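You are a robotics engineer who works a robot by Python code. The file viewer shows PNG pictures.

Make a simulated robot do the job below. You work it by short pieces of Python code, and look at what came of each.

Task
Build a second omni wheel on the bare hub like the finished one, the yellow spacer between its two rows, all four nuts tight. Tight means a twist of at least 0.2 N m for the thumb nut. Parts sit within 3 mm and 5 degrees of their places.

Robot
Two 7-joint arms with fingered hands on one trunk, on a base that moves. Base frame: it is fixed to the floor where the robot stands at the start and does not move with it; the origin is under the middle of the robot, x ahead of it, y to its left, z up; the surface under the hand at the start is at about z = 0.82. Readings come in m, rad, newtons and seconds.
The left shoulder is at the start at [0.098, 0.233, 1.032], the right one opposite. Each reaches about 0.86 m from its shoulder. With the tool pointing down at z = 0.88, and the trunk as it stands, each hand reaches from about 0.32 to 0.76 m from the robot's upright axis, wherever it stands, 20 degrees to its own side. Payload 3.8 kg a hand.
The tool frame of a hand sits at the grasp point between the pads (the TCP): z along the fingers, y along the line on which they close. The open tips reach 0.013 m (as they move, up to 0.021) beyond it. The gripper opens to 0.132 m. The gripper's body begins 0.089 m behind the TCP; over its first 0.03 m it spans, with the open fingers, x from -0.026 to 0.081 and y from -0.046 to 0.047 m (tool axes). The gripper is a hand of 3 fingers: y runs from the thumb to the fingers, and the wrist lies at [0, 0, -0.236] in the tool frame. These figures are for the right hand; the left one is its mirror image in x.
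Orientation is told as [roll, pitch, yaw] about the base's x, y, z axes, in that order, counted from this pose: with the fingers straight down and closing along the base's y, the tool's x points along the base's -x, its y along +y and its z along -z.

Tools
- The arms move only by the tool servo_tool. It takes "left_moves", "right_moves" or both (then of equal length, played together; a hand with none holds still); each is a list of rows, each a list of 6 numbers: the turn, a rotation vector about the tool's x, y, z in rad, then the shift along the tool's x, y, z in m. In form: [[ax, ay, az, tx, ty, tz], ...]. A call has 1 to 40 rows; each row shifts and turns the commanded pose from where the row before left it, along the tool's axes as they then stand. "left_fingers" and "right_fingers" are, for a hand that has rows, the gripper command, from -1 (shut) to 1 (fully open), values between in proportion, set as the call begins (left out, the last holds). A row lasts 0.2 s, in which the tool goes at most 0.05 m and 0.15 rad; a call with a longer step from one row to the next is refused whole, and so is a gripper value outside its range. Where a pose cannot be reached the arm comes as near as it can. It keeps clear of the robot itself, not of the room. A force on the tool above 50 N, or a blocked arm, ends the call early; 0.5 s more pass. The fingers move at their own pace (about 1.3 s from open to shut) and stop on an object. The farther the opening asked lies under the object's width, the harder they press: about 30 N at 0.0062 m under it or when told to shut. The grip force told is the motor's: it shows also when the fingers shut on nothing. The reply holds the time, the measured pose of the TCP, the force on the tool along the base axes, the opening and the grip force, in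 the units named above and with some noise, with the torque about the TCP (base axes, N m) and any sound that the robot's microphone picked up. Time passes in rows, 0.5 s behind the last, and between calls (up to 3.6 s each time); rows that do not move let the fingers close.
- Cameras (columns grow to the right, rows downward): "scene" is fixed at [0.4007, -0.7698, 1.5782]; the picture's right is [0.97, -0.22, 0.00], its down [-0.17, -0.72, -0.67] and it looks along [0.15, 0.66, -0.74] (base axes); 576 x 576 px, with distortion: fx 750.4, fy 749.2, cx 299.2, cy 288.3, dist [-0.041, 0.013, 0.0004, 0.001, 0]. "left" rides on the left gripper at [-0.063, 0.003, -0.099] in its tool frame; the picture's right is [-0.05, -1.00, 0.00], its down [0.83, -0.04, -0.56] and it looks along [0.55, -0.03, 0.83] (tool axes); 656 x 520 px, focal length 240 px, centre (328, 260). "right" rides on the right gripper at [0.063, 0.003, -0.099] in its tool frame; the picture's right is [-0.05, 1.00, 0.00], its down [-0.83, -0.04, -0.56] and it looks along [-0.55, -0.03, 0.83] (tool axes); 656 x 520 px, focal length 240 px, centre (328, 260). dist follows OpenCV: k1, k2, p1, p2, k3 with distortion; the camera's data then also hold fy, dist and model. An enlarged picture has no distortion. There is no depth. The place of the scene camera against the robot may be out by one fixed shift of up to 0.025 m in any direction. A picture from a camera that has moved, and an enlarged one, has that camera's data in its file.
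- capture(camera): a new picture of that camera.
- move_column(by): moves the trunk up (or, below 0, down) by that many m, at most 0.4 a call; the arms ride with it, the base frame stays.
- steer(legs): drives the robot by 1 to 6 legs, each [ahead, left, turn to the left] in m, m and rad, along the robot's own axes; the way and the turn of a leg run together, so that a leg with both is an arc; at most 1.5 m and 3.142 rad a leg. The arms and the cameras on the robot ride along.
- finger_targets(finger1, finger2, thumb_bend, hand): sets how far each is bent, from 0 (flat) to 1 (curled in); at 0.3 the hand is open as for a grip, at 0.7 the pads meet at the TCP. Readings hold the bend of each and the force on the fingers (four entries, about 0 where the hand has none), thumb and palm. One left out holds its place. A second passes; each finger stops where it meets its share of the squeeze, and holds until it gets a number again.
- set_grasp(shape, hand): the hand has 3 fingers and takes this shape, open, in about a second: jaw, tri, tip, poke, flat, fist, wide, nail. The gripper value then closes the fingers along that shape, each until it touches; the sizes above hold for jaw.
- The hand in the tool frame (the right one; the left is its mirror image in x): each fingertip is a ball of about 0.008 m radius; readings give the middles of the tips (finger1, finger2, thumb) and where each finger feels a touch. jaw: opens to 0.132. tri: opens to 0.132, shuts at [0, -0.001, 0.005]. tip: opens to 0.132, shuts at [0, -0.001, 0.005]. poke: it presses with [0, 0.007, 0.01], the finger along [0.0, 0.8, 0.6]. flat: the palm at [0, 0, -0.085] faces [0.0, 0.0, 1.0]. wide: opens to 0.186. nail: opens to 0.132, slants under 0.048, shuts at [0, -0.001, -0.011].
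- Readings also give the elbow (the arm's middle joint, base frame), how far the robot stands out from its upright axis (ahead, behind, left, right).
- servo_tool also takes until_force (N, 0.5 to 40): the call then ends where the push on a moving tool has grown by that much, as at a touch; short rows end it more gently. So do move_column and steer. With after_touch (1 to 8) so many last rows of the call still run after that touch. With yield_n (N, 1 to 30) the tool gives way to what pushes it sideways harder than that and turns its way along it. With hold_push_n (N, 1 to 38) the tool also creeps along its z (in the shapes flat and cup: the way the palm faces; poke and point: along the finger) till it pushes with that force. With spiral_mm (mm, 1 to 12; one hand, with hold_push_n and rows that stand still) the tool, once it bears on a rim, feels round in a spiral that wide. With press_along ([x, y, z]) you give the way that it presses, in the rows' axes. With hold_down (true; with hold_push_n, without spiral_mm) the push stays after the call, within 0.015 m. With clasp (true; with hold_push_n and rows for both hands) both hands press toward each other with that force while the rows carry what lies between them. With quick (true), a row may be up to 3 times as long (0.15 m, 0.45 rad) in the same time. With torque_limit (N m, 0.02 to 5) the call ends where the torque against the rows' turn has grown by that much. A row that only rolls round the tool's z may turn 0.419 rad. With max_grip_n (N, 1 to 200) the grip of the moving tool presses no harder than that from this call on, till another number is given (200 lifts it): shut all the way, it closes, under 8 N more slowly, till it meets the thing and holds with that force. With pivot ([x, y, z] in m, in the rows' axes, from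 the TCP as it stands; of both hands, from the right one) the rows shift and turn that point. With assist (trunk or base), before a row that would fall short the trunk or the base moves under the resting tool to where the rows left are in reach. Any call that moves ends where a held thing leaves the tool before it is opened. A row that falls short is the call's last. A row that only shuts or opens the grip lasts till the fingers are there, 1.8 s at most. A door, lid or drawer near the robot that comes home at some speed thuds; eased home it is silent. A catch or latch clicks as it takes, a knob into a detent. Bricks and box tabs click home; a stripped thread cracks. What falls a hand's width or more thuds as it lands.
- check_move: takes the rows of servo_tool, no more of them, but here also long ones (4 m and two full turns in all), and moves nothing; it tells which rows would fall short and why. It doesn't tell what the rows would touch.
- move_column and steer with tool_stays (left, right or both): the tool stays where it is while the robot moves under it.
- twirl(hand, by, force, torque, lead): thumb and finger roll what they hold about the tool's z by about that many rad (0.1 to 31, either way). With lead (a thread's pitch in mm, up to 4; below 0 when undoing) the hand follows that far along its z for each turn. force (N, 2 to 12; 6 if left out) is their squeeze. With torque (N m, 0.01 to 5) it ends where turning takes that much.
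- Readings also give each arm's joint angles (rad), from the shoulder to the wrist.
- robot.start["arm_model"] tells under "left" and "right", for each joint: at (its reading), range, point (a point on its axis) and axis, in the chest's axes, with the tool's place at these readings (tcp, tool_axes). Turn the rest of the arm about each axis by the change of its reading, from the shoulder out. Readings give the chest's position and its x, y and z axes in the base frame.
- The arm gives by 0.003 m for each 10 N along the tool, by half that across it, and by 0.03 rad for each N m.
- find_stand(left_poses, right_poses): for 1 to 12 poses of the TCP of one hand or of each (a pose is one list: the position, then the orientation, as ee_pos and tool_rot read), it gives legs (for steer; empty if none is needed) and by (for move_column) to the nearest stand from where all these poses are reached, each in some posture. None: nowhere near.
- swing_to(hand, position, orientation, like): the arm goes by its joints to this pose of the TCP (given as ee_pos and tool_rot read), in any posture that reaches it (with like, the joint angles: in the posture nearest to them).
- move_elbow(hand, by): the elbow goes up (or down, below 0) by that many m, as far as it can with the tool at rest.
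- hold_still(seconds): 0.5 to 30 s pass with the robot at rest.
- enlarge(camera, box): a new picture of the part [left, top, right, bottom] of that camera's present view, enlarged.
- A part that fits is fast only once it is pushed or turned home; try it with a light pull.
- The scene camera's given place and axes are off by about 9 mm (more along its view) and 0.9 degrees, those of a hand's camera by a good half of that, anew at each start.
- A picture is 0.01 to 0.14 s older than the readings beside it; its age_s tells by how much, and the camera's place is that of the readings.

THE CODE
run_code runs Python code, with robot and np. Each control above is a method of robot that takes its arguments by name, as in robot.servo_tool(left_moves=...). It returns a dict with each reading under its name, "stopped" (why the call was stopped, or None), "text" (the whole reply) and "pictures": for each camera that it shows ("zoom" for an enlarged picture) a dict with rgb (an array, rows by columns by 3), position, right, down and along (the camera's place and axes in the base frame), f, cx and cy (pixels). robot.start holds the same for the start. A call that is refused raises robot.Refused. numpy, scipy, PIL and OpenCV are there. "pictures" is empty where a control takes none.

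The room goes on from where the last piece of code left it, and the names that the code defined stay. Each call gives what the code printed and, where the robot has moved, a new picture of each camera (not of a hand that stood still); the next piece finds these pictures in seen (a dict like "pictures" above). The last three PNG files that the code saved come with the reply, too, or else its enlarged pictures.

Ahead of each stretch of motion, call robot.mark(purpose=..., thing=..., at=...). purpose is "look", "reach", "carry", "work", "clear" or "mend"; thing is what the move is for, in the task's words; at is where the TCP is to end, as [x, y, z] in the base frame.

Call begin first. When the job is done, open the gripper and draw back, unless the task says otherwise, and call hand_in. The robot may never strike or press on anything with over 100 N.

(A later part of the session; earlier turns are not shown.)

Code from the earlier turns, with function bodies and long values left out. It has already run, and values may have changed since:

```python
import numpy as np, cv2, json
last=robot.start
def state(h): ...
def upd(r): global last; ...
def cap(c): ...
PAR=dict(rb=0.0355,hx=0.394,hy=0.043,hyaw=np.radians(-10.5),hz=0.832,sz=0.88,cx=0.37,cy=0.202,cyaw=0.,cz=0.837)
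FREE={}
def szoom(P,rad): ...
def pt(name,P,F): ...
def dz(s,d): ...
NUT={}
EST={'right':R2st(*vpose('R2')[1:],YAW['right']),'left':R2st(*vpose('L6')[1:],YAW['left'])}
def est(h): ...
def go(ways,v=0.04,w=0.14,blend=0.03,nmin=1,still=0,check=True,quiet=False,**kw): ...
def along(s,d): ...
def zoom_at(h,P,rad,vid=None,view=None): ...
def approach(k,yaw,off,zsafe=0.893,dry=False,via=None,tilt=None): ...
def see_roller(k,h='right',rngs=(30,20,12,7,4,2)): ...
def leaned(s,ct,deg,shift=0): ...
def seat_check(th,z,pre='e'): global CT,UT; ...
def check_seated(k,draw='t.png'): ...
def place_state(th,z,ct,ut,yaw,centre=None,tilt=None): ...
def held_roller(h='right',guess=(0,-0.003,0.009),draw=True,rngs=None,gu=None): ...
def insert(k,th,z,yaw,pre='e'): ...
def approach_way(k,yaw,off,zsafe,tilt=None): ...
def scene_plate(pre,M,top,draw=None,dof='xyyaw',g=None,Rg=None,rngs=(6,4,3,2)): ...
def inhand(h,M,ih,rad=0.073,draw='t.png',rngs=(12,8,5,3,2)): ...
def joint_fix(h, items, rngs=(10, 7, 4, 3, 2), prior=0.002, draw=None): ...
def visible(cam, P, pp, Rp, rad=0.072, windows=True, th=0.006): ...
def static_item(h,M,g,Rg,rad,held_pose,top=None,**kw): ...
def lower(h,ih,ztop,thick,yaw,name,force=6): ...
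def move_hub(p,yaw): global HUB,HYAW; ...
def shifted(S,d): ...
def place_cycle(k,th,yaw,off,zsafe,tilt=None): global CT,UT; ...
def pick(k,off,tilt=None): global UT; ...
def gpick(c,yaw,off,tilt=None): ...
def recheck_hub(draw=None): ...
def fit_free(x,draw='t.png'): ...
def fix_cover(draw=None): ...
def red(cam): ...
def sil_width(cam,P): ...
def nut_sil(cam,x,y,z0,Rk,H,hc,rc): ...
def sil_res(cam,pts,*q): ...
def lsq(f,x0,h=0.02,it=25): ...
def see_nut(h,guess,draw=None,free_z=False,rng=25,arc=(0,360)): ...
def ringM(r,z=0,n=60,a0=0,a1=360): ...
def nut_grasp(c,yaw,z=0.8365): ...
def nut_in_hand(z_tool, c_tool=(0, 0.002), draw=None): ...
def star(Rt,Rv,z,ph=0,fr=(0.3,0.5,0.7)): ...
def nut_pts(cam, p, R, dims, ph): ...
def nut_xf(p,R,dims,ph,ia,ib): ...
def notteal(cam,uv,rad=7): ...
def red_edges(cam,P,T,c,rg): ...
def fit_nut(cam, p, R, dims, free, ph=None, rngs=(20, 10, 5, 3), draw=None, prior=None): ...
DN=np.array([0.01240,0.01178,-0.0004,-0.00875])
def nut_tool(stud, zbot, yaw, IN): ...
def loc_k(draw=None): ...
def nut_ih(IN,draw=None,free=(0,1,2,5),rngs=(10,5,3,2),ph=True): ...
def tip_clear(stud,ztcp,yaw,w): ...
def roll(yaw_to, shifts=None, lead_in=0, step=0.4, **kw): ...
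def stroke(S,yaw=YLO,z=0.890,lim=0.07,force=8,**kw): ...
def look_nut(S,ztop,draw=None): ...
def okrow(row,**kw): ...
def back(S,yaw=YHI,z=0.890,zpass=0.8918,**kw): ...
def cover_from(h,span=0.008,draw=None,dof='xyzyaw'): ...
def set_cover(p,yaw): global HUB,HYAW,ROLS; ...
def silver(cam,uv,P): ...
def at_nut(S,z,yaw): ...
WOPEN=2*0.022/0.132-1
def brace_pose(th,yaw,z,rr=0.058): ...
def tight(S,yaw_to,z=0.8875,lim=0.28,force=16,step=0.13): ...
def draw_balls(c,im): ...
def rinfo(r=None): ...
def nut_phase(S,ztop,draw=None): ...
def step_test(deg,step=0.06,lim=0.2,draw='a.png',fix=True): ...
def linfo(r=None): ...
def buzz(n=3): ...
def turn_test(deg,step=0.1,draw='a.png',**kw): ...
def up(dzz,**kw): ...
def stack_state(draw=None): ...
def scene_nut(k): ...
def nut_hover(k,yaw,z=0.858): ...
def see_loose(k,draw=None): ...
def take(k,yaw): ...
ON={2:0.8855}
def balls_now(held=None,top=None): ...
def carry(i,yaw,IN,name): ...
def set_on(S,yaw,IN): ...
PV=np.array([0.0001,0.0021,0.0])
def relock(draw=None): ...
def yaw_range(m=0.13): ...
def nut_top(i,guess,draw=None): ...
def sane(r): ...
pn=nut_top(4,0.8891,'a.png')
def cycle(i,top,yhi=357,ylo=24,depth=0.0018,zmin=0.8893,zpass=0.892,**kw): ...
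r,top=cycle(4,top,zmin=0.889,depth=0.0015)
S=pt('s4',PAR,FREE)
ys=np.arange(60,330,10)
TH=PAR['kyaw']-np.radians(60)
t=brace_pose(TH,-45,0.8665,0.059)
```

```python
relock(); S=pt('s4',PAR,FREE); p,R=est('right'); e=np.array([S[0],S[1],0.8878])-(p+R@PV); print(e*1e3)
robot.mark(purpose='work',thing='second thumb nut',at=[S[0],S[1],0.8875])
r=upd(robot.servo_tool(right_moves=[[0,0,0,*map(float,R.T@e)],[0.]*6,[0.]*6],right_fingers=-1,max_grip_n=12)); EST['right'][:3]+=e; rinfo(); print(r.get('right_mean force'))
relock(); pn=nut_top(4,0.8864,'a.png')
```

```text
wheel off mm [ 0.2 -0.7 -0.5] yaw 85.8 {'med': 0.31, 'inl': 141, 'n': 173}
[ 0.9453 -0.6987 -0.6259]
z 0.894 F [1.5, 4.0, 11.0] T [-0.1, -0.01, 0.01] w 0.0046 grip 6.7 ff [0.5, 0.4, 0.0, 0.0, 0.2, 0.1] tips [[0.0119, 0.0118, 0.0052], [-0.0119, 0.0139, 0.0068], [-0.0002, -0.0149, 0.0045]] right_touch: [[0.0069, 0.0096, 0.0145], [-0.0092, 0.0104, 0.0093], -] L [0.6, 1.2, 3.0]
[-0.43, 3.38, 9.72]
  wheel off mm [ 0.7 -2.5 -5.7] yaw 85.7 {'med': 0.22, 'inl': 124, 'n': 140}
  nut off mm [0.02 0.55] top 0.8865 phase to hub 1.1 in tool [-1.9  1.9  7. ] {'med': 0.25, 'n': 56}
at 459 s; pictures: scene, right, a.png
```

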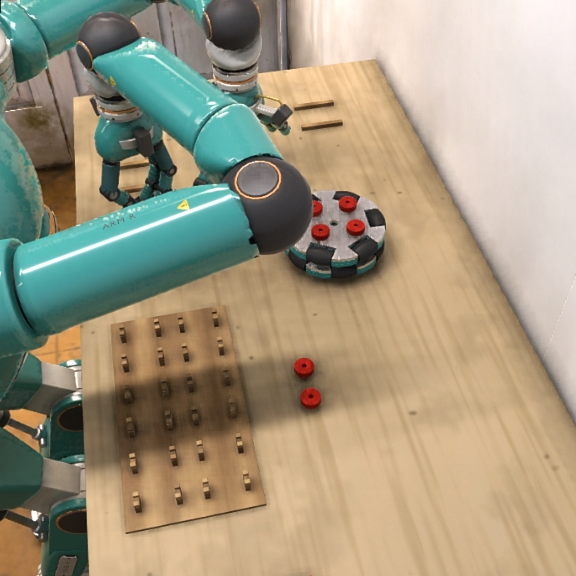

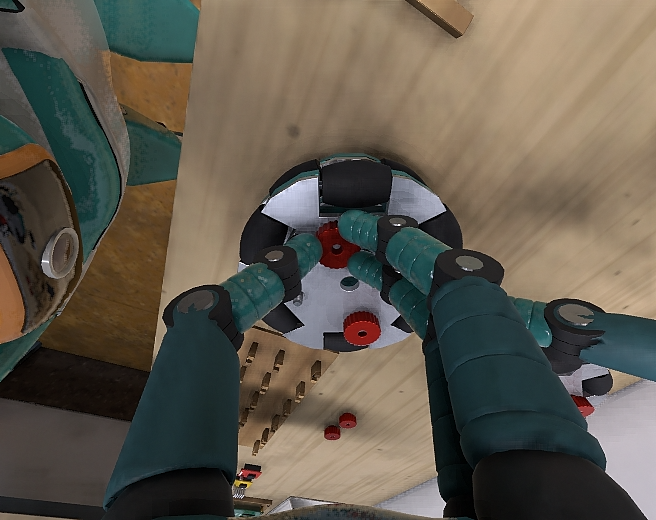

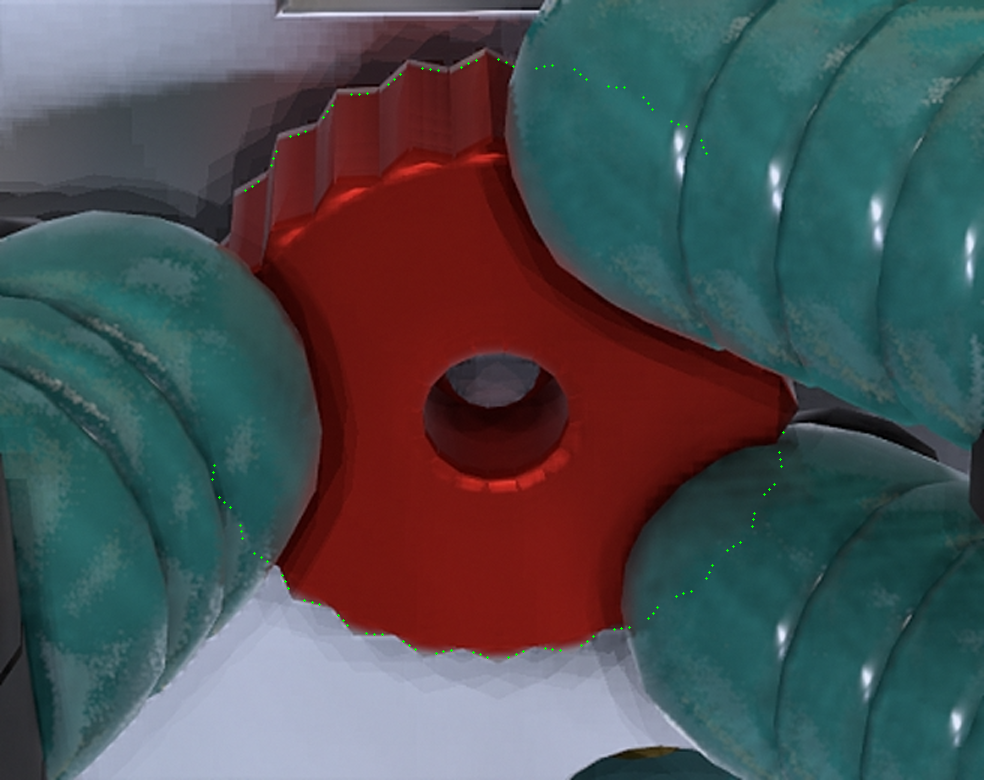

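```python
robot.mark(purpose='mend',thing='second thumb nut',at=[S[0],S[1],0.8878])
r=upd(robot.servo_tool(right_moves=[[0.]*6]*3,left_moves=[[0,0,0,0,0,-0.004]]*3,right_fingers=WOPEN,max_grip_n=8)); rinfo(); print(r['stopped'])
EST['right']=state('right'); EST['left']=state('left'); relock(); S=pt('s4',PAR,FREE)
p,R=est('right'); e=np.array([S[0],S[1],0.8878])-(p+R@PV); print(e*1e3)
r=upd(robot.servo_tool(right_moves=[[0,0,0,*map(float,R.T@e)],[0.]*6])); EST['right'][:3]+=e; rinfo(); relock()
r=upd(robot.servo_tool(right_moves=[[0.]*6]*2,right_fingers=2*0.008/0.132-1,max_grip_n=8)); rinfo(); print(r.get('right_mean force'))
relock(); pn=nut_top(4,0.8864,'a.png')
```

```text
z 0.8961 F [-4.6, -1.9, 9.2] T [0.01, -0.06, -0.02] w 0.0246 grip 0.2 ff [0.1, 8.7, 0.0, 0.0, 0.0, 0.0] tips [[0.012, 0.0236, 0.0061], [-0.0119, 0.0142, 0.0024], [-0.0002, -0.0211, 0.0038]] right_touch: [-, [-0.007, 0.0118, 0.0103], -] L [-0.4, -0.2, 0.0]
None
  wheel off mm [-1.2  1.2 -0.5] yaw 85.6 {'med': 0.17, 'inl': 128, 'n': 138}
[ 1.0555 -1.2292 -8.8001]
z 0.8934 F [-0.9, 5.1, 39.0] T [-0.05, -0.45, 0.05] w 0.023 grip 0.1 ff [0.0, 38.4, 0.1, 0.0, 0.0, 0.0] tips [[0.0114, 0.0195, 0.0056], [-0.0123, 0.0137, 0.0002], [-0.0001, -0.0197, 0.0034]] right_touch: [-, [-0.0069, 0.01, 0.0078], -] L [-0.1, 0.1, -0.5]
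  wheel off mm [-2.2  1.5 -2.6] yaw 85.8 {'med': 0.37, 'inl': 75, 'n': 127}
Traceback (most recent call last):
  File "code172", line 5, in <module>
    r=upd(robot.servo_tool(right_moves=[[0,0,0,*map(float,R.T@e)],[0.]*6])); EST['right'][:3]+=e; rinfo(); relock()
                                                                                                           ~~~~~~^^
  File "code167", line 10, in relock
    if not(info['med']<0.6 and info['inl']>80): raise RuntimeError('bad cover fit')
                                                ^^^^^^^^^^^^^^^^^^^^^^^^^^^^^^^^^^^
RuntimeError: bad cover fit
at 461 s; pictures: scene, right, left, 1057_zoom.png, 1059_zoom.png
```

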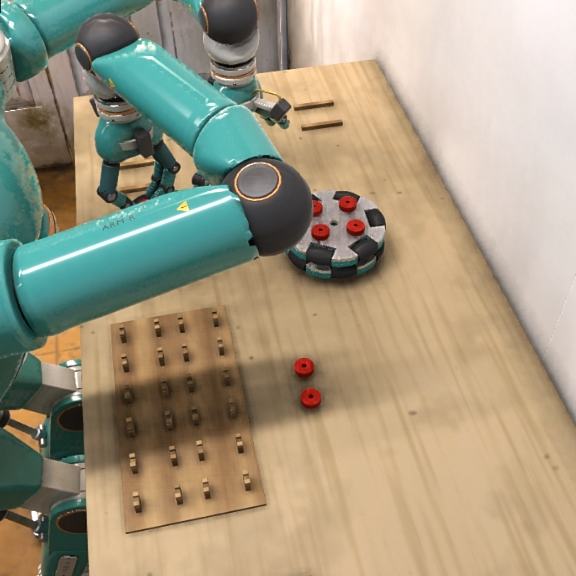

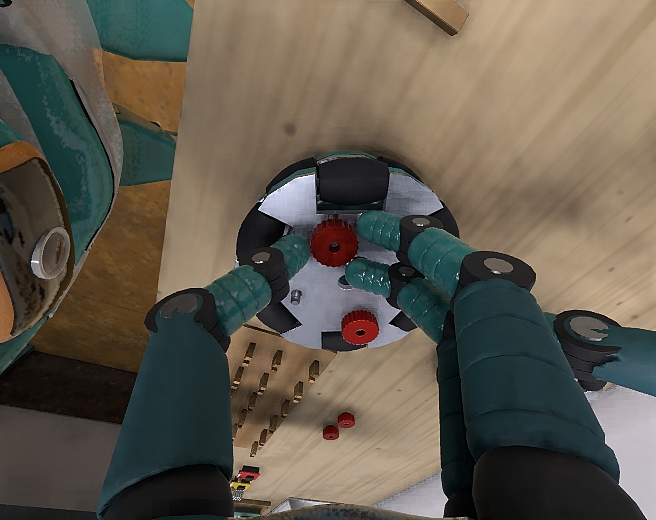

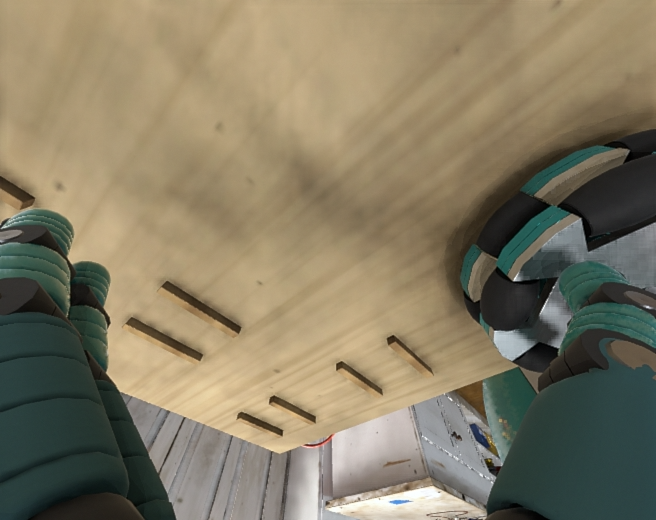

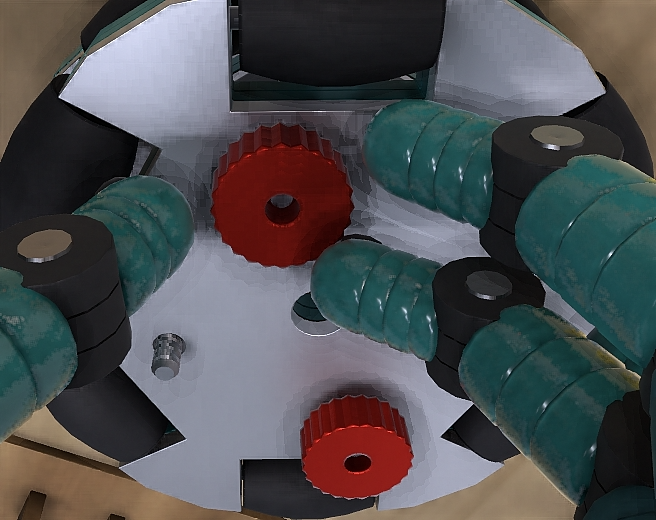

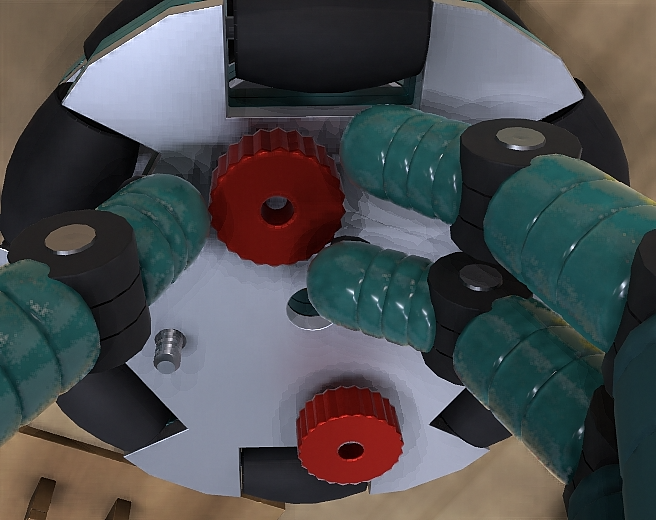

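```python
r=upd(robot.servo_tool(right_moves=[[0,0,0,0,0,-0.007]]*3+[[0.]*6],right_fingers=2*0.024/0.132-1)); rinfo(); print(r['stopped'])
EST['right']=state('right'); relock('b.png'); pn=nut_top(4,0.8864,'a.png'); print(EST['right'],np.degrees(EST['right'][3:]))
```

```text
z 0.8969 F [0.4, -0.4, 0.6] T [0.0, -0.01, 0.0] w 0.023 grip 0.0 ff [0.0, 0.0, 0.1, 0.0, 0.0, 0.0] tips [[0.0116, 0.0199, 0.0047], [-0.0123, 0.0205, 0.0061], [-0.0003, -0.0205, 0.0039]]  L [0.3, 0.3, -0.6]
None
  wheel off mm [ 0.8 -0.7 -1.7] yaw 85.5 {'med': 0.32, 'inl': 175, 'n': 189}
  nut off mm [0.09 0.11] top 0.8864 phase to hub 14.1 in tool [ 2.5  1.5 12.2] {'med': 0.28, 'n': 114}
[ 0.3812  0.0496  0.8986  5.2082 -0.      0.003 ] [298.407   -0.       0.1719]
at 463 s; pictures: scene, right, b.png, a.png
```

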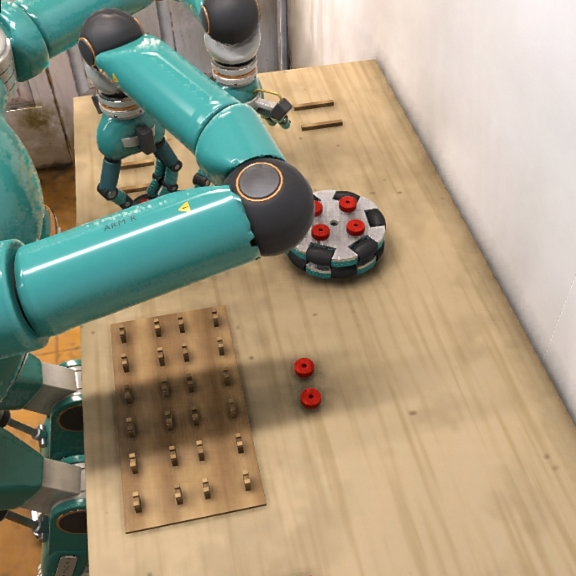

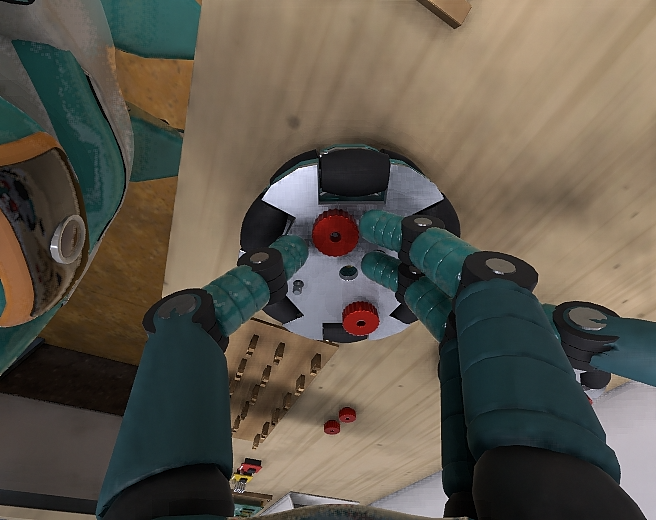

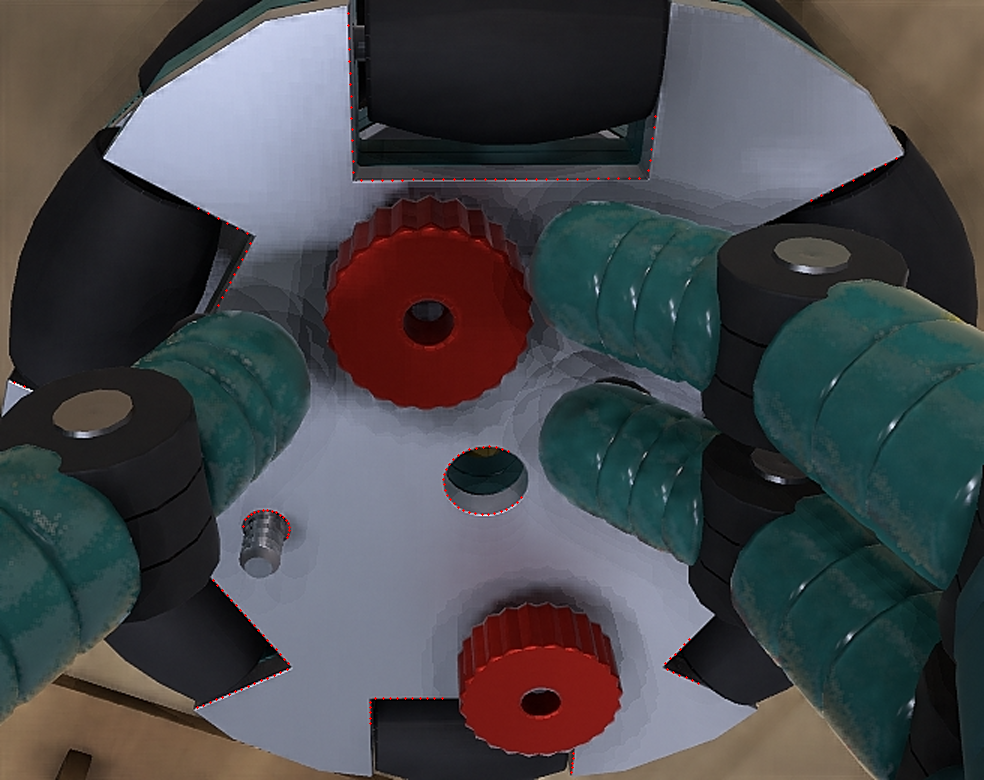

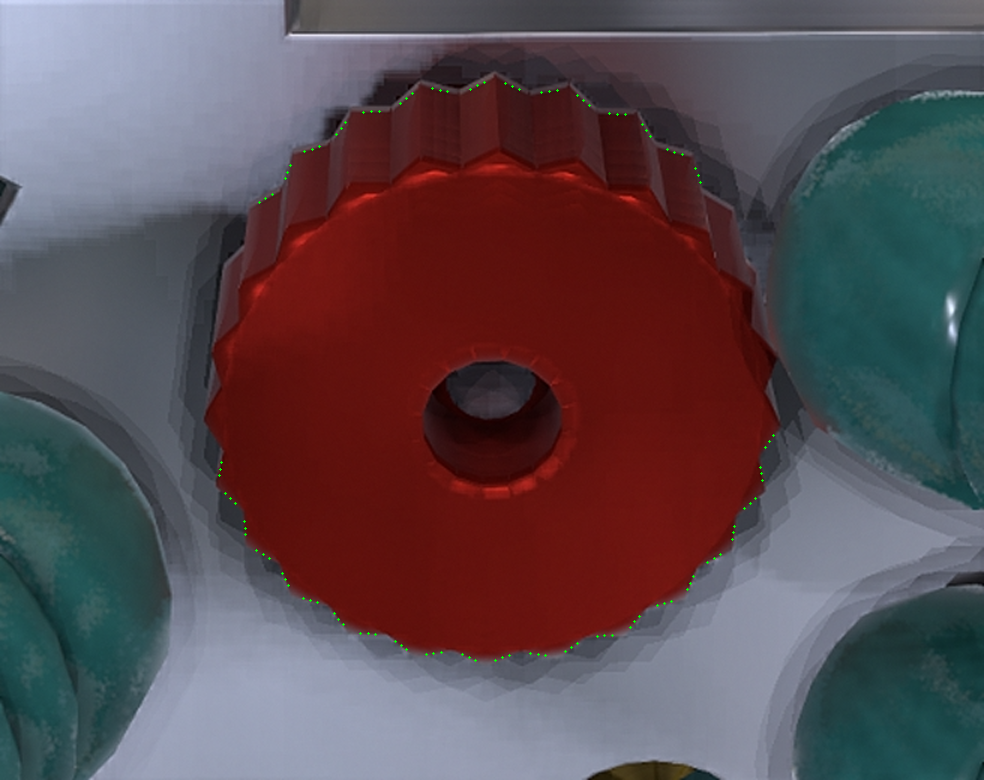

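```python
def down_round(i,yaw,z=0.8878):
    S=pt('s%d'%i,PAR,FREE); t=at_nut(S,z,yaw); w=[t] if EST['right'][2]-z<0.004 else [at_nut(S,max(z+0.003,EST['right'][2]-0.003),yaw),t]
    r=go({'right':w},v=0.003,w=0.05,blend=0.001,until_force=3,quiet=True); rinfo()
    if r['stopped']: raise RuntimeError(r['stopped'])
    relock()
def clamp(force,w=0.008):
    r=upd(robot.servo_tool(right_moves=[[0.]*6]*2,right_fingers=2*w/0.132-1,max_grip_n=force)); rinfo(); return r
down_round(4,298); r=clamp(12); sane(r); relock(); pn=nut_top(4,0.8864)
S=pt('s4',PAR,FREE); p,R=est('right'); e=np.array([S[0],S[1],0.8876])-(p+R@PV); print(e*1e3); e[:2]*=0.5
robot.mark(purpose='work',thing='second thumb nut',at=[S[0],S[1],0.8875])
r=roll(90,lambda u:e*u,step=0.15,torque_limit=0.09); rinfo(); relock(); pn=nut_top(4,0.886,'a.png')
```

```text
z 0.8881 F [-1.2, 0.0, -0.1] T [-0.01, -0.01, 0.02] w 0.0229 grip 0.0 ff [0.0, 0.0, 0.1, 0.0, 0.0, 0.0] tips [[0.0116, 0.0199, 0.0047], [-0.0123, 0.0205, 0.0061], [-0.0003, -0.0205, 0.0039]]  L [0.6, 0.8, 0.3]
  wheel off mm [-0.1  0.3 -1.1] yaw 85.6 {'med': 0.19, 'inl': 163, 'n': 173}
z 0.8876 F [0.4, 0.9, 0.1] T [0.04, 0.03, -0.03] w 0.017 grip 12.6 ff [5.3, 5.2, 0.0, 0.1, 10.0, 0.1] tips [[0.012, 0.0172, 0.0048], [-0.012, 0.0159, 0.0053], [-0.0001, -0.0154, 0.0039]] right_touch: [[0.0087, 0.0116, 0.0046], [-0.0079, 0.011, 0.0057], [0.0001, -0.0103, 0.0044]] L [-0.4, -0.5, 0.5]
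  wheel off mm [-0.2 -0.1  0.7] yaw 85.6 {'med': 0.23, 'inl': 133, 'n': 147}
  nut off mm [0.16 0.04] top 0.8861 phase to hub 14.0 in tool [0.5 2.4 2.2] {'med': 0.32, 'n': 76}
[-0.0949  0.4057 -0.7604]
yaw 112.2 dt 5.3 F [0.7, 0.9, -0.5] T [-0.03, -0.01, 0.02] w 0.0159 ff [6.9, 5.5, 0.1, 0.0, 11.0, 0.1] L [-0.5, -0.4, -0.6] | stopped in row 23 (right hand): the torque grew by the amount asked; the commanded pose is now the measured one | []
z 0.8887 F [0.7, 0.9, -0.5] T [-0.03, -0.01, 0.02] w 0.0159 grip 11.7 ff [6.9, 5.5, 0.1, 0.0, 11.0, 0.1] tips [[0.0117, 0.0152, 0.0056], [-0.012, 0.0159, 0.0053], [-0.0001, -0.0154, 0.0039]] right_touch: [[0.0089, 0.0111, 0.0053], [-0.0079, 0.0111, 0.006], [-0.0008, -0.0097, 0.0035]] L [-0.5, -0.4, -0.6]
  wheel off mm [-0.   0.2 -0.6] yaw 85.4 {'med': 0.35, 'inl': 239, 'n': 264}
  nut off mm [-0.23  0.03] top 0.885 phase to hub 12.6 in tool [-0.   2.2  3.6] {'med': 0.55, 'n': 79}
at 471 s; pictures: scene, right, a.png
```

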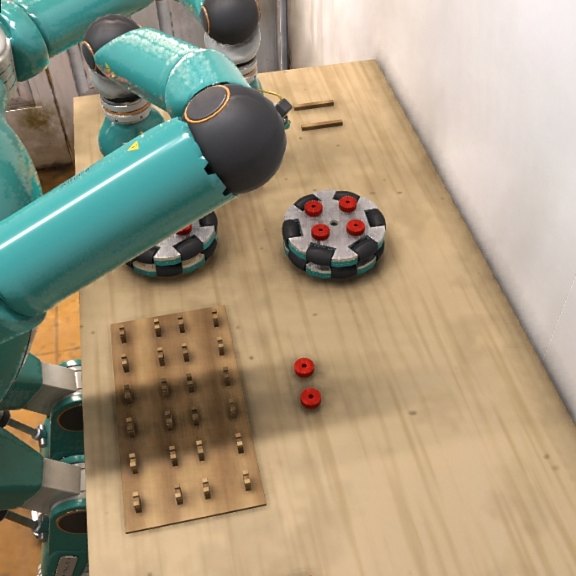

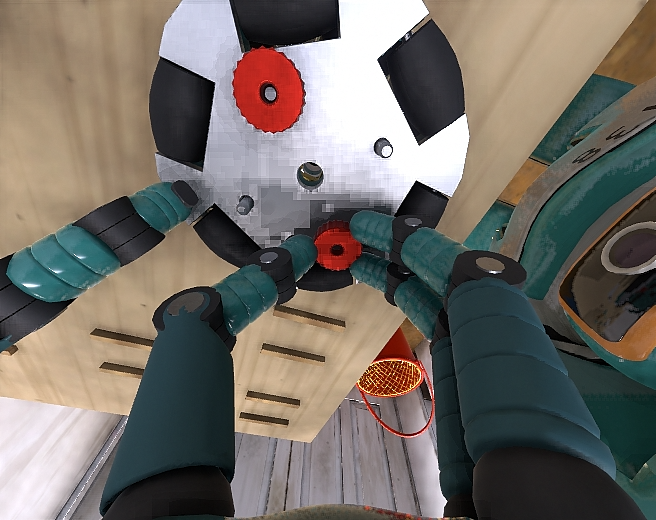

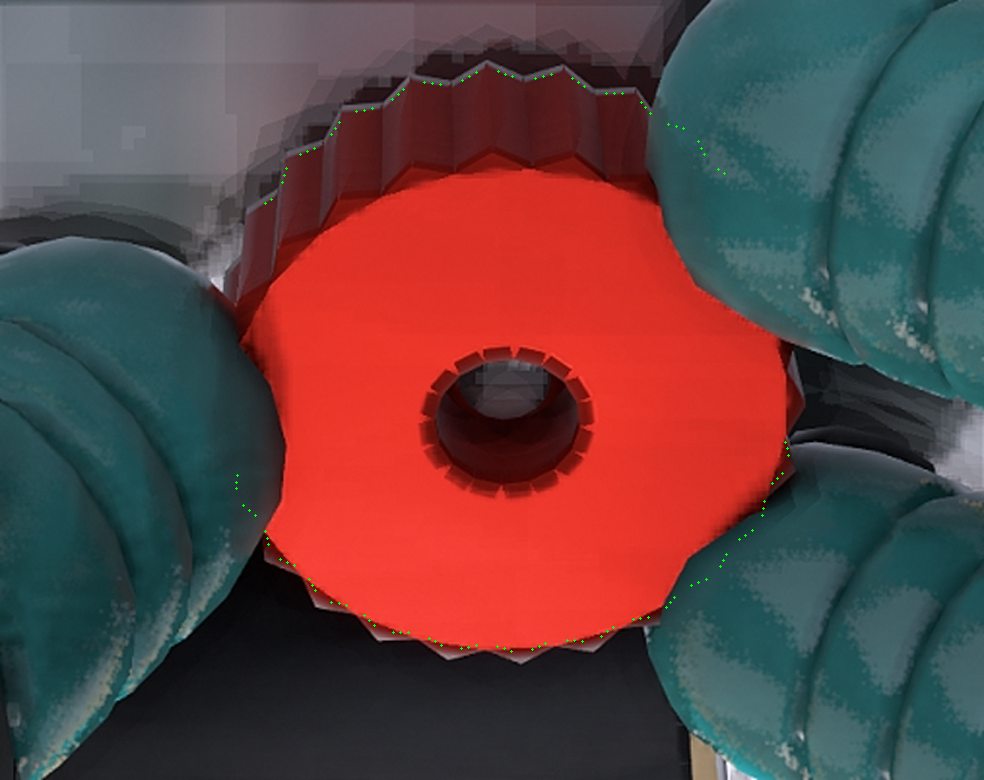

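```python
def phase(i):
    S=pt('s%d'%i,PAR,FREE); g=np.array([S[0],S[1],0.8856]); cam=zoom_at('right',g,0.02)
    (pn,Rn,_,ph_),info=fit_nut(cam,g,np.eye(3),DN,[0,1,2,5],rngs=(24,10,5,3,2)); return np.degrees(ph_-PAR['hyaw'])%15
def twist(i,deg,lim,force=None,sink=0.0,step=0.04):
    y0=np.degrees(EST['right'][3]); h0=np.degrees(PAR['kyaw']); p0=phase(i); kw=dict(max_grip_n=force) if force else {}
    r=roll(y0-deg,lambda u:np.array([0,0,-sink*u]),step=step,torque_limit=lim,**kw); rinfo(); relock(); p1=phase(i)
    print('  hand',round(np.degrees(EST['right'][3])-y0,1),'wheel',round(np.degrees(PAR['kyaw'])-h0,1),'nut on stud (mod 15)',round((p1-p0+13)%15-13,1),'phase',round(p1,1),'TCP z',EST['right'][2].round(4)); return r
r=twist(4,12,0.3,force=18,sink=0.0008)
```

```text
yaw 100.6 dt 1.5 F [0.3, 1.3, -0.7] T [0.01, 0.01, 0.08] w 0.0162 ff [9.1, 8.5, 0.1, 0.0, 15.8, 0.0] L [0.8, 0.7, 0.0] | None | []
z 0.8884 F [0.3, 1.3, -0.7] T [0.01, 0.01, 0.08] w 0.0162 grip 17.9 ff [9.1, 8.5, 0.1, 0.0, 15.8, 0.0] tips [[0.0117, 0.0152, 0.0056], [-0.0122, 0.0151, 0.0043], [-0.0001, -0.0154, 0.0039]] right_touch: [[0.0087, 0.0115, 0.0046], [-0.0078, 0.0113, 0.0047], [0.0002, -0.0105, 0.0036]] L [0.8, 0.7, 0.0]
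  wheel off mm [-0.   0.2 -0.3] yaw 85.4 {'med': 0.27, 'inl': 248, 'n': 264}
  hand -11.6 wheel -0.1 nut on stud (mod 15) -10.2 phase 2.4 TCP z 0.8883
at 472 s; pictures: scene, right, 1075_zoom.png, 1077_zoom.png, 1078_zoom.png
```

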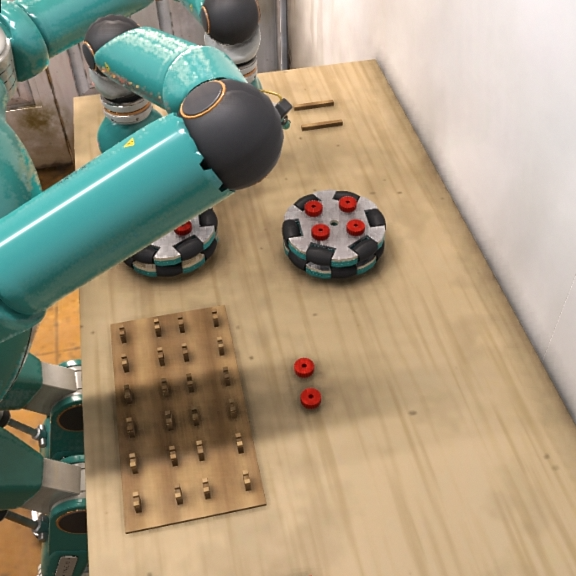

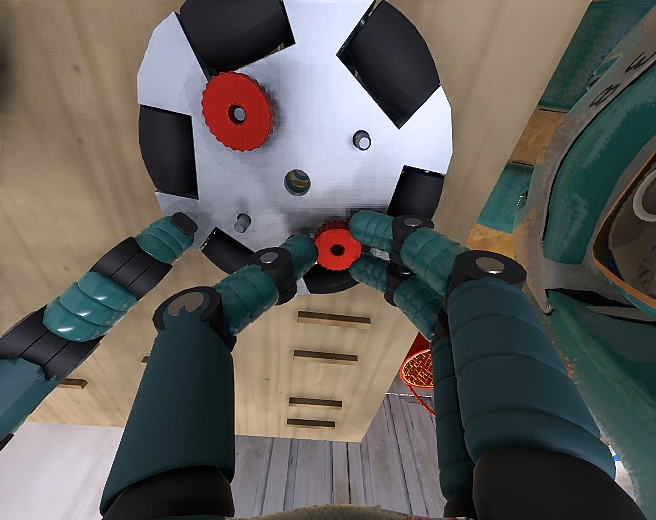

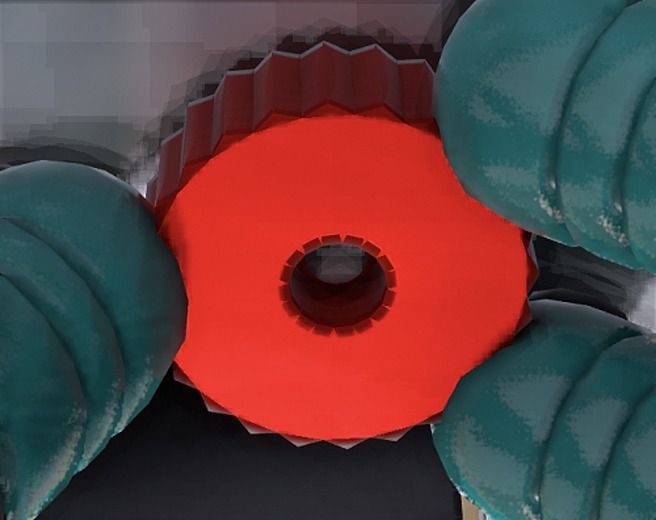

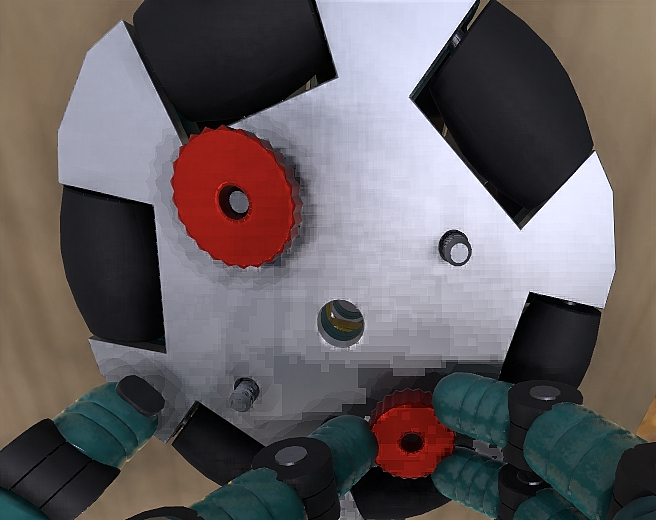

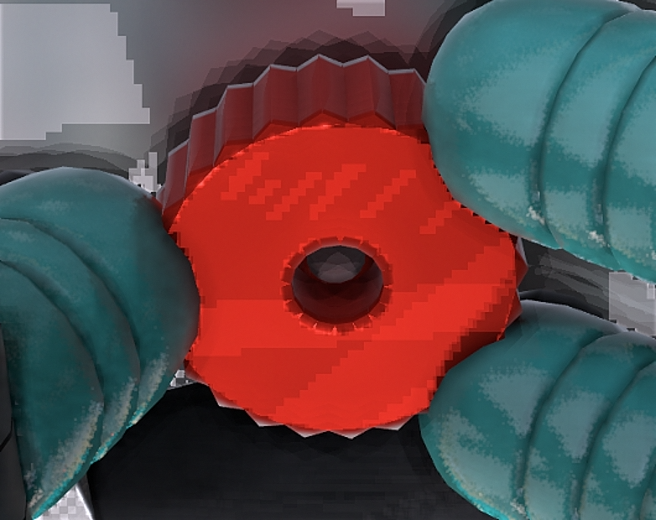

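```python
r=twist(4,25,0.22,step=0.06)
```

```text
yaw 75.7 dt 2.2 F [0.1, 1.8, -0.1] T [0.06, 0.0, 0.2] w 0.0161 ff [11.9, 8.9, 0.0, 0.1, 16.6, 0.0] L [-0.2, -0.5, 0.0] | None | []
z 0.8866 F [0.1, 1.8, -0.1] T [0.06, 0.0, 0.2] w 0.0161 grip 18.2 ff [11.9, 8.9, 0.0, 0.1, 16.6, 0.0] tips [[0.0121, 0.0142, 0.0048], [-0.0122, 0.0151, 0.0043], [-0.0001, -0.0154, 0.0039]] right_touch: [[0.0084, 0.011, 0.0054], [-0.0074, 0.0123, 0.0047], [0.0011, -0.0105, 0.0041]] L [-0.2, -0.5, 0.0]
  wheel off mm [-0.4  0.3 -0.3] yaw 85.3 {'med': 0.21, 'inl': 230, 'n': 248}
  hand -24.9 wheel -0.0 nut on stud (mod 15) -3.1 phase 14.3 TCP z 0.8881
at 474 s; pictures: scene, right, 1080_zoom.png, 1082_zoom.png, 1083_zoom.png
```

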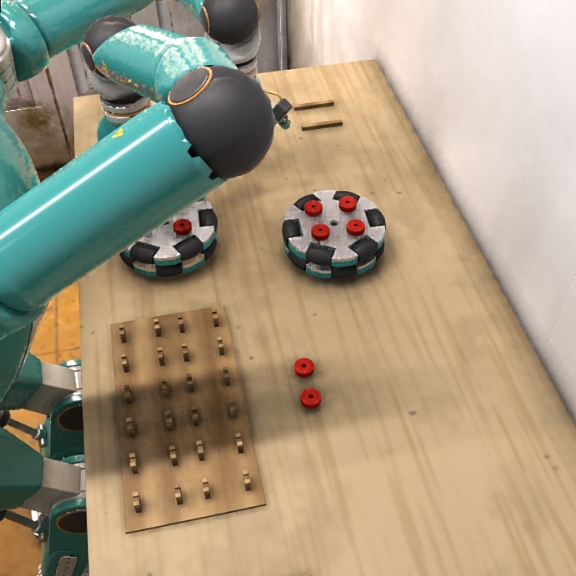

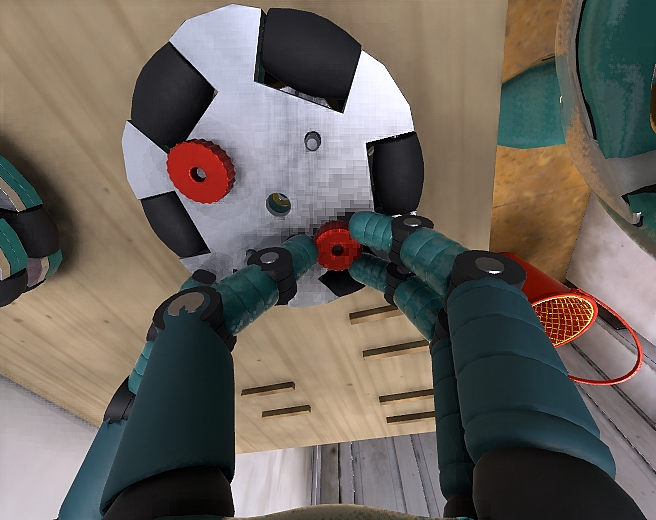

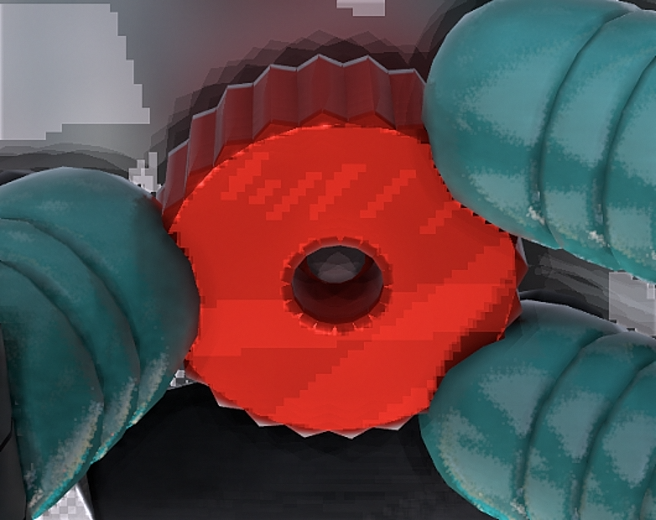

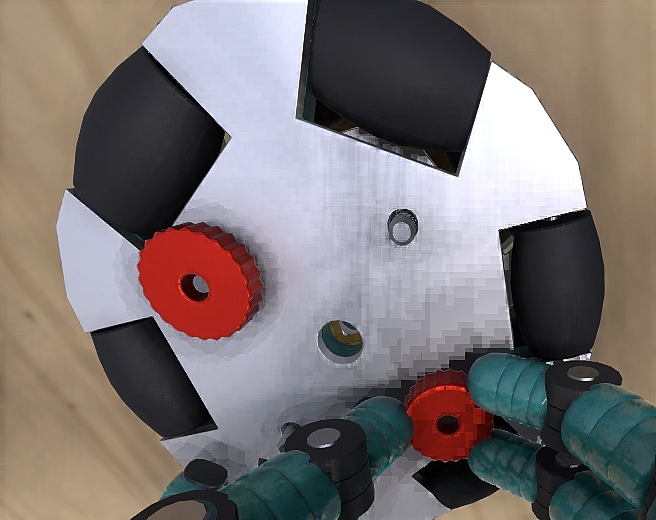

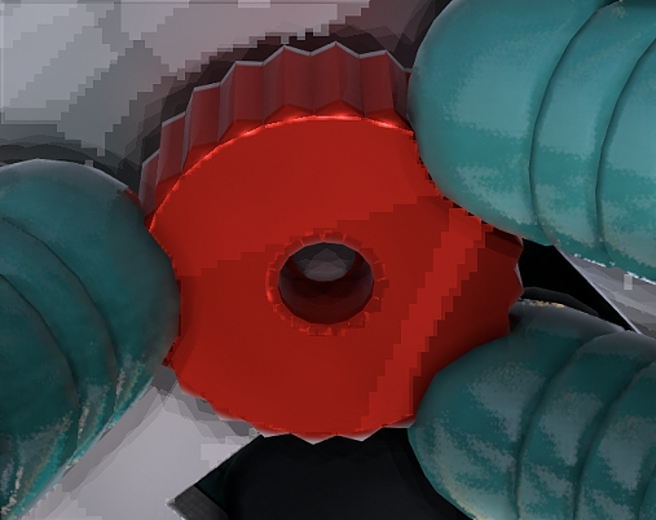

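```python
import inspect
print(last['text'])
print(EST, ON, NUT, PV)
from PIL import Image
a=cap('right'); 
print(type(a), a.keys() if isinstance(a,dict) else None)
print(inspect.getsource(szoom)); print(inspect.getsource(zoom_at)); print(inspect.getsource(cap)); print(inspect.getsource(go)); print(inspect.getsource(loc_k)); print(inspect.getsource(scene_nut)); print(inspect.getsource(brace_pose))
```

```text
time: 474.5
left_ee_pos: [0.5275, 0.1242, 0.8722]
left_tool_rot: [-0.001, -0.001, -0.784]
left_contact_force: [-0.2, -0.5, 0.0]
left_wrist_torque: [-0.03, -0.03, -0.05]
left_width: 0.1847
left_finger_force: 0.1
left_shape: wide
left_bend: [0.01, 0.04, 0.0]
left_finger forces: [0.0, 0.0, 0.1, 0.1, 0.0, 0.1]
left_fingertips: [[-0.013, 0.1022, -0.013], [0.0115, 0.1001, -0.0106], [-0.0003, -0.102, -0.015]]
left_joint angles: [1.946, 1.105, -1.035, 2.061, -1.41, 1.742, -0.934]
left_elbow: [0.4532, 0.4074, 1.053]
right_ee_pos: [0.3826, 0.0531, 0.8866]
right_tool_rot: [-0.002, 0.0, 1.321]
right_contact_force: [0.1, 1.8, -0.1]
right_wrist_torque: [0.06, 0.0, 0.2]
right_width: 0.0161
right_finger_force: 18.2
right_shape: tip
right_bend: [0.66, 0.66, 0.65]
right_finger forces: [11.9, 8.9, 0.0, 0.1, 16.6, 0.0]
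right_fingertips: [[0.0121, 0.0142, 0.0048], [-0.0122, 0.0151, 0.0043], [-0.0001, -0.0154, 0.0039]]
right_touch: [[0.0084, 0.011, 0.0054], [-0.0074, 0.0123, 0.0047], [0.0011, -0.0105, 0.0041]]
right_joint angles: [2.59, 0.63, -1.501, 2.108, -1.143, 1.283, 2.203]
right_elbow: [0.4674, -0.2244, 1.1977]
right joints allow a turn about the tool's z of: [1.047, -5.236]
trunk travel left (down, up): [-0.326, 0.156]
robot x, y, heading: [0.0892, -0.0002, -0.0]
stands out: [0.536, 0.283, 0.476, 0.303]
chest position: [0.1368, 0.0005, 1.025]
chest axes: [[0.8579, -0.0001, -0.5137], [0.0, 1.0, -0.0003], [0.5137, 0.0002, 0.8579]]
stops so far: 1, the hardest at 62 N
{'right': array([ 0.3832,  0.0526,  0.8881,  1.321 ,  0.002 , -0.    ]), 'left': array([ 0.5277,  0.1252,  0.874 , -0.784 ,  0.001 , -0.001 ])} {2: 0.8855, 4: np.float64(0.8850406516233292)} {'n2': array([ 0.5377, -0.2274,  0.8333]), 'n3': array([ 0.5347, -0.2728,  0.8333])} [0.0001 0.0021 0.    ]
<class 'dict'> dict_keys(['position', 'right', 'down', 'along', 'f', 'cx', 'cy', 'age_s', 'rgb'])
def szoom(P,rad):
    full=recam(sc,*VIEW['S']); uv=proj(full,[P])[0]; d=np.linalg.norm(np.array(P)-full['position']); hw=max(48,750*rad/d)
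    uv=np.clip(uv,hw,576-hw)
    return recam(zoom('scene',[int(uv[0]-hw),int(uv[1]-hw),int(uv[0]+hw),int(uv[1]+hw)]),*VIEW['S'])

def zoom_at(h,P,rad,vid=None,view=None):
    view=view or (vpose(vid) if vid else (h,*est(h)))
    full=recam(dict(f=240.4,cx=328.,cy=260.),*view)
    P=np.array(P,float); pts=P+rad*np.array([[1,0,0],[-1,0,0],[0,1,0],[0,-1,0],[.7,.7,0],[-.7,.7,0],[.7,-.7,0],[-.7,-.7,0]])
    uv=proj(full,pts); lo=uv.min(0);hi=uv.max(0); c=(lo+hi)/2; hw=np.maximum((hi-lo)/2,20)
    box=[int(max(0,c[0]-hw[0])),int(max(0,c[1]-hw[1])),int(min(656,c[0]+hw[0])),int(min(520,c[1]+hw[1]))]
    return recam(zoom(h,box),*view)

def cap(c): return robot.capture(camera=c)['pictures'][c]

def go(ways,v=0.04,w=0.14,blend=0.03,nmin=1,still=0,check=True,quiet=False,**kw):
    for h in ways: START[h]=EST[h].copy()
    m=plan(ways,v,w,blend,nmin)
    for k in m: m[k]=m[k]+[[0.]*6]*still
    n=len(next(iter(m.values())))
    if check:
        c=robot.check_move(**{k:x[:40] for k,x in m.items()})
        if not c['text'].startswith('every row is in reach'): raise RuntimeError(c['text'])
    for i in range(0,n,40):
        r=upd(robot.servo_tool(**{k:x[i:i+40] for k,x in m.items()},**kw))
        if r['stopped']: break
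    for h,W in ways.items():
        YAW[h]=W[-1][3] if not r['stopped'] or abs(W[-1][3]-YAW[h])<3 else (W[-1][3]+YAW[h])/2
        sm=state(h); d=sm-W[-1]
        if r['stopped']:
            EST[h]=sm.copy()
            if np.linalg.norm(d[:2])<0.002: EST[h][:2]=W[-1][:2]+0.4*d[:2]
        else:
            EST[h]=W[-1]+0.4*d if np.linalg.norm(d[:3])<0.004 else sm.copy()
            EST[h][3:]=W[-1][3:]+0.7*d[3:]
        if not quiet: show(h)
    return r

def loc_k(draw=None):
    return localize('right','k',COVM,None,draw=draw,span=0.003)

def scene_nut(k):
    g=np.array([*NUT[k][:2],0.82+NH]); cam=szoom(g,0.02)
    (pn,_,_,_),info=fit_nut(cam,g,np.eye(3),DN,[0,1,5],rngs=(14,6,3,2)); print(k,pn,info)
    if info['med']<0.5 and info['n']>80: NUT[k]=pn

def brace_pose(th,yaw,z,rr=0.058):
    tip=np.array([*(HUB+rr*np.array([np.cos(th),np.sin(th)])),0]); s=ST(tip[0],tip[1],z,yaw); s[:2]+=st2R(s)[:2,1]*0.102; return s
at 474 s; pictures: none, as the robot has not moved
```

```python
S=pt('s4',PAR,FREE)
for z in (0.8878,0.8885,0.889):
    print(z,[(y,round(tip_clear(S,z,y,0.016),1)) for y in range(130,40,-5)])
print('open',[(y,round(tip_clear(S,0.8885,y,0.022),1)) for y in range(150,60,-5)])
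cam=zoom_at('right',pt('k0',PAR,FREE),0.08); Image.fromarray(cam['rgb']).save('a.png')
cam=szoom(pt('k0',PAR,FREE),0.12); Image.fromarray(cam['rgb']).save('b.png')
```

```text
0.8878 [(130, np.float64(5.6)), (125, np.float64(6.0)), (120, np.float64(6.6)), (115, np.float64(5.9)), (110, np.float64(4.8)), (105, np.float64(3.7)), (100, np.float64(2.7)), (95, np.float64(1.9)), (90, np.float64(1.2)), (85, np.float64(0.7)), (80, np.float64(0.4)), (75, np.float64(-0.1)), (70, np.float64(-0.5)), (65, np.float64(-0.8)), (60, np.float64(-1.0)), (55, np.float64(-1.1)), (50, np.float64(-1.1)), (45, np.float64(-1.0))]
0.8885 [(130, np.float64(6.1)), (125, np.float64(6.5)), (120, np.float64(7.1)), (115, np.float64(6.4)), (110, np.float64(5.3)), (105, np.float64(4.2)), (100, np.float64(3.3)), (95, np.float64(2.5)), (90, np.float64(1.8)), (85, np.float64(1.3)), (80, np.float64(1.0)), (75, np.float64(0.5)), (70, np.float64(0.1)), (65, np.float64(-0.2)), (60, np.float64(-0.4)), (55, np.float64(-0.5)), (50, np.float64(-0.5)), (45, np.float64(-0.4))]
0.889 [(130, np.float64(6.5)), (125, np.float64(6.9)), (120, np.float64(7.5)), (115, np.float64(6.8)), (110, np.float64(5.6)), (105, np.float64(4.6)), (100, np.float64(3.7)), (95, np.float64(2.9)), (90, np.float64(2.3)), (85, np.float64(1.8)), (80, np.float64(1.5)), (75, np.float64(1.0)), (70, np.float64(0.6)), (65, np.float64(0.3)), (60, np.float64(0.1)), (55, np.float64(-0.0)), (50, np.float64(-0.1)), (45, np.float64(0.0))]
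open [(150, np.float64(3.8)), (145, np.float64(4.9)), (140, np.float64(4.7)), (135, np.float64(4.4)), (130, np.float64(4.4)), (125, np.float64(4.6)), (120, np.float64(5.1)), (115, np.float64(5.7)), (110, np.float64(6.3)), (105, np.float64(5.1)), (100, np.float64(3.9)), (95, np.float64(2.8)), (90, np.float64(1.9)), (85, np.float64(1.1)), (80, np.float64(0.5)), (75, np.float64(0.2)), (70, np.float64(-0.2)), (65, np.float64(-0.7))]
at 474 s; pictures: a.png, b.png
```

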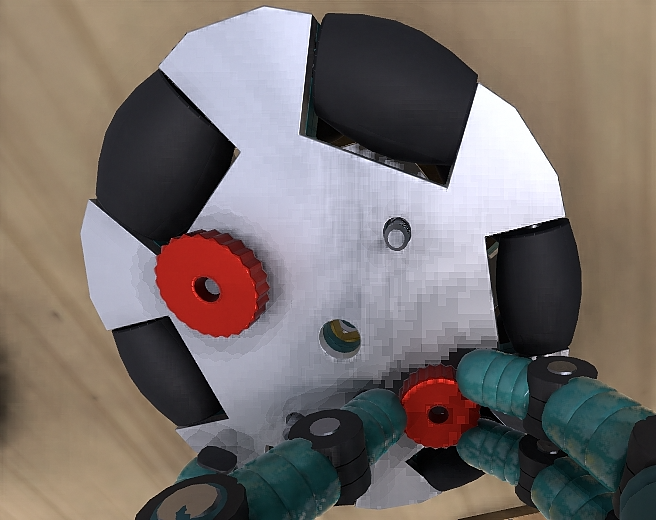

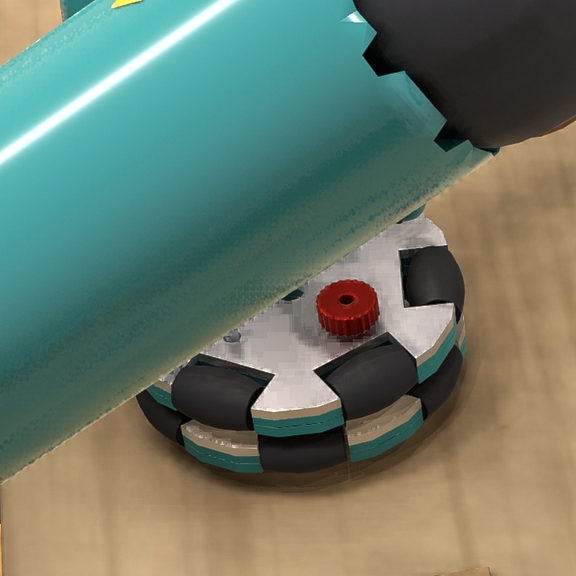

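```python
S=pt('s4',PAR,FREE)
robot.mark(purpose='work',thing='second thumb nut',at=[float(S[0]),float(S[1]),0.888])
back(S,yaw=132,z=0.8879,zpass=0.8885); relock(); print(EST['right']); print('phase',phase(4))
r=clamp(22); sane(r)
```

```text
yaw 131.6 dt 1.7 F [-1.1, 1.3, -0.1] T [0.0, 0.01, -0.02] w 0.021 ff [0.0, 0.4, 0.0, 0.0, 0.0, 0.0] L [-0.4, 0.0, -0.5] | None | []
  wheel off mm [-0.3 -0.1  0.1] yaw 85.4 {'med': 0.31, 'inl': 229, 'n': 255}
[ 0.3827  0.0541  0.8878  2.297  -0.006  -0.    ]
phase 14.242479806769492
z 0.8874 F [-0.7, 0.7, 0.0] T [-0.03, 0.01, 0.03] w 0.0177 grip 15.0 ff [9.0, 8.4, 0.0, 0.0, 16.6, 0.0] tips [[0.0119, 0.0158, 0.0057], [-0.0118, 0.016, 0.005], [0.0004, -0.0162, 0.0039]] right_touch: [[0.0081, 0.0122, 0.0051], [-0.0078, 0.0119, 0.0056], [0.0007, -0.0099, 0.0027]] L [0.9, -0.3, -0.7]
at 477 s; pictures: scene, right, 1089_zoom.png, 1090_zoom.png
```

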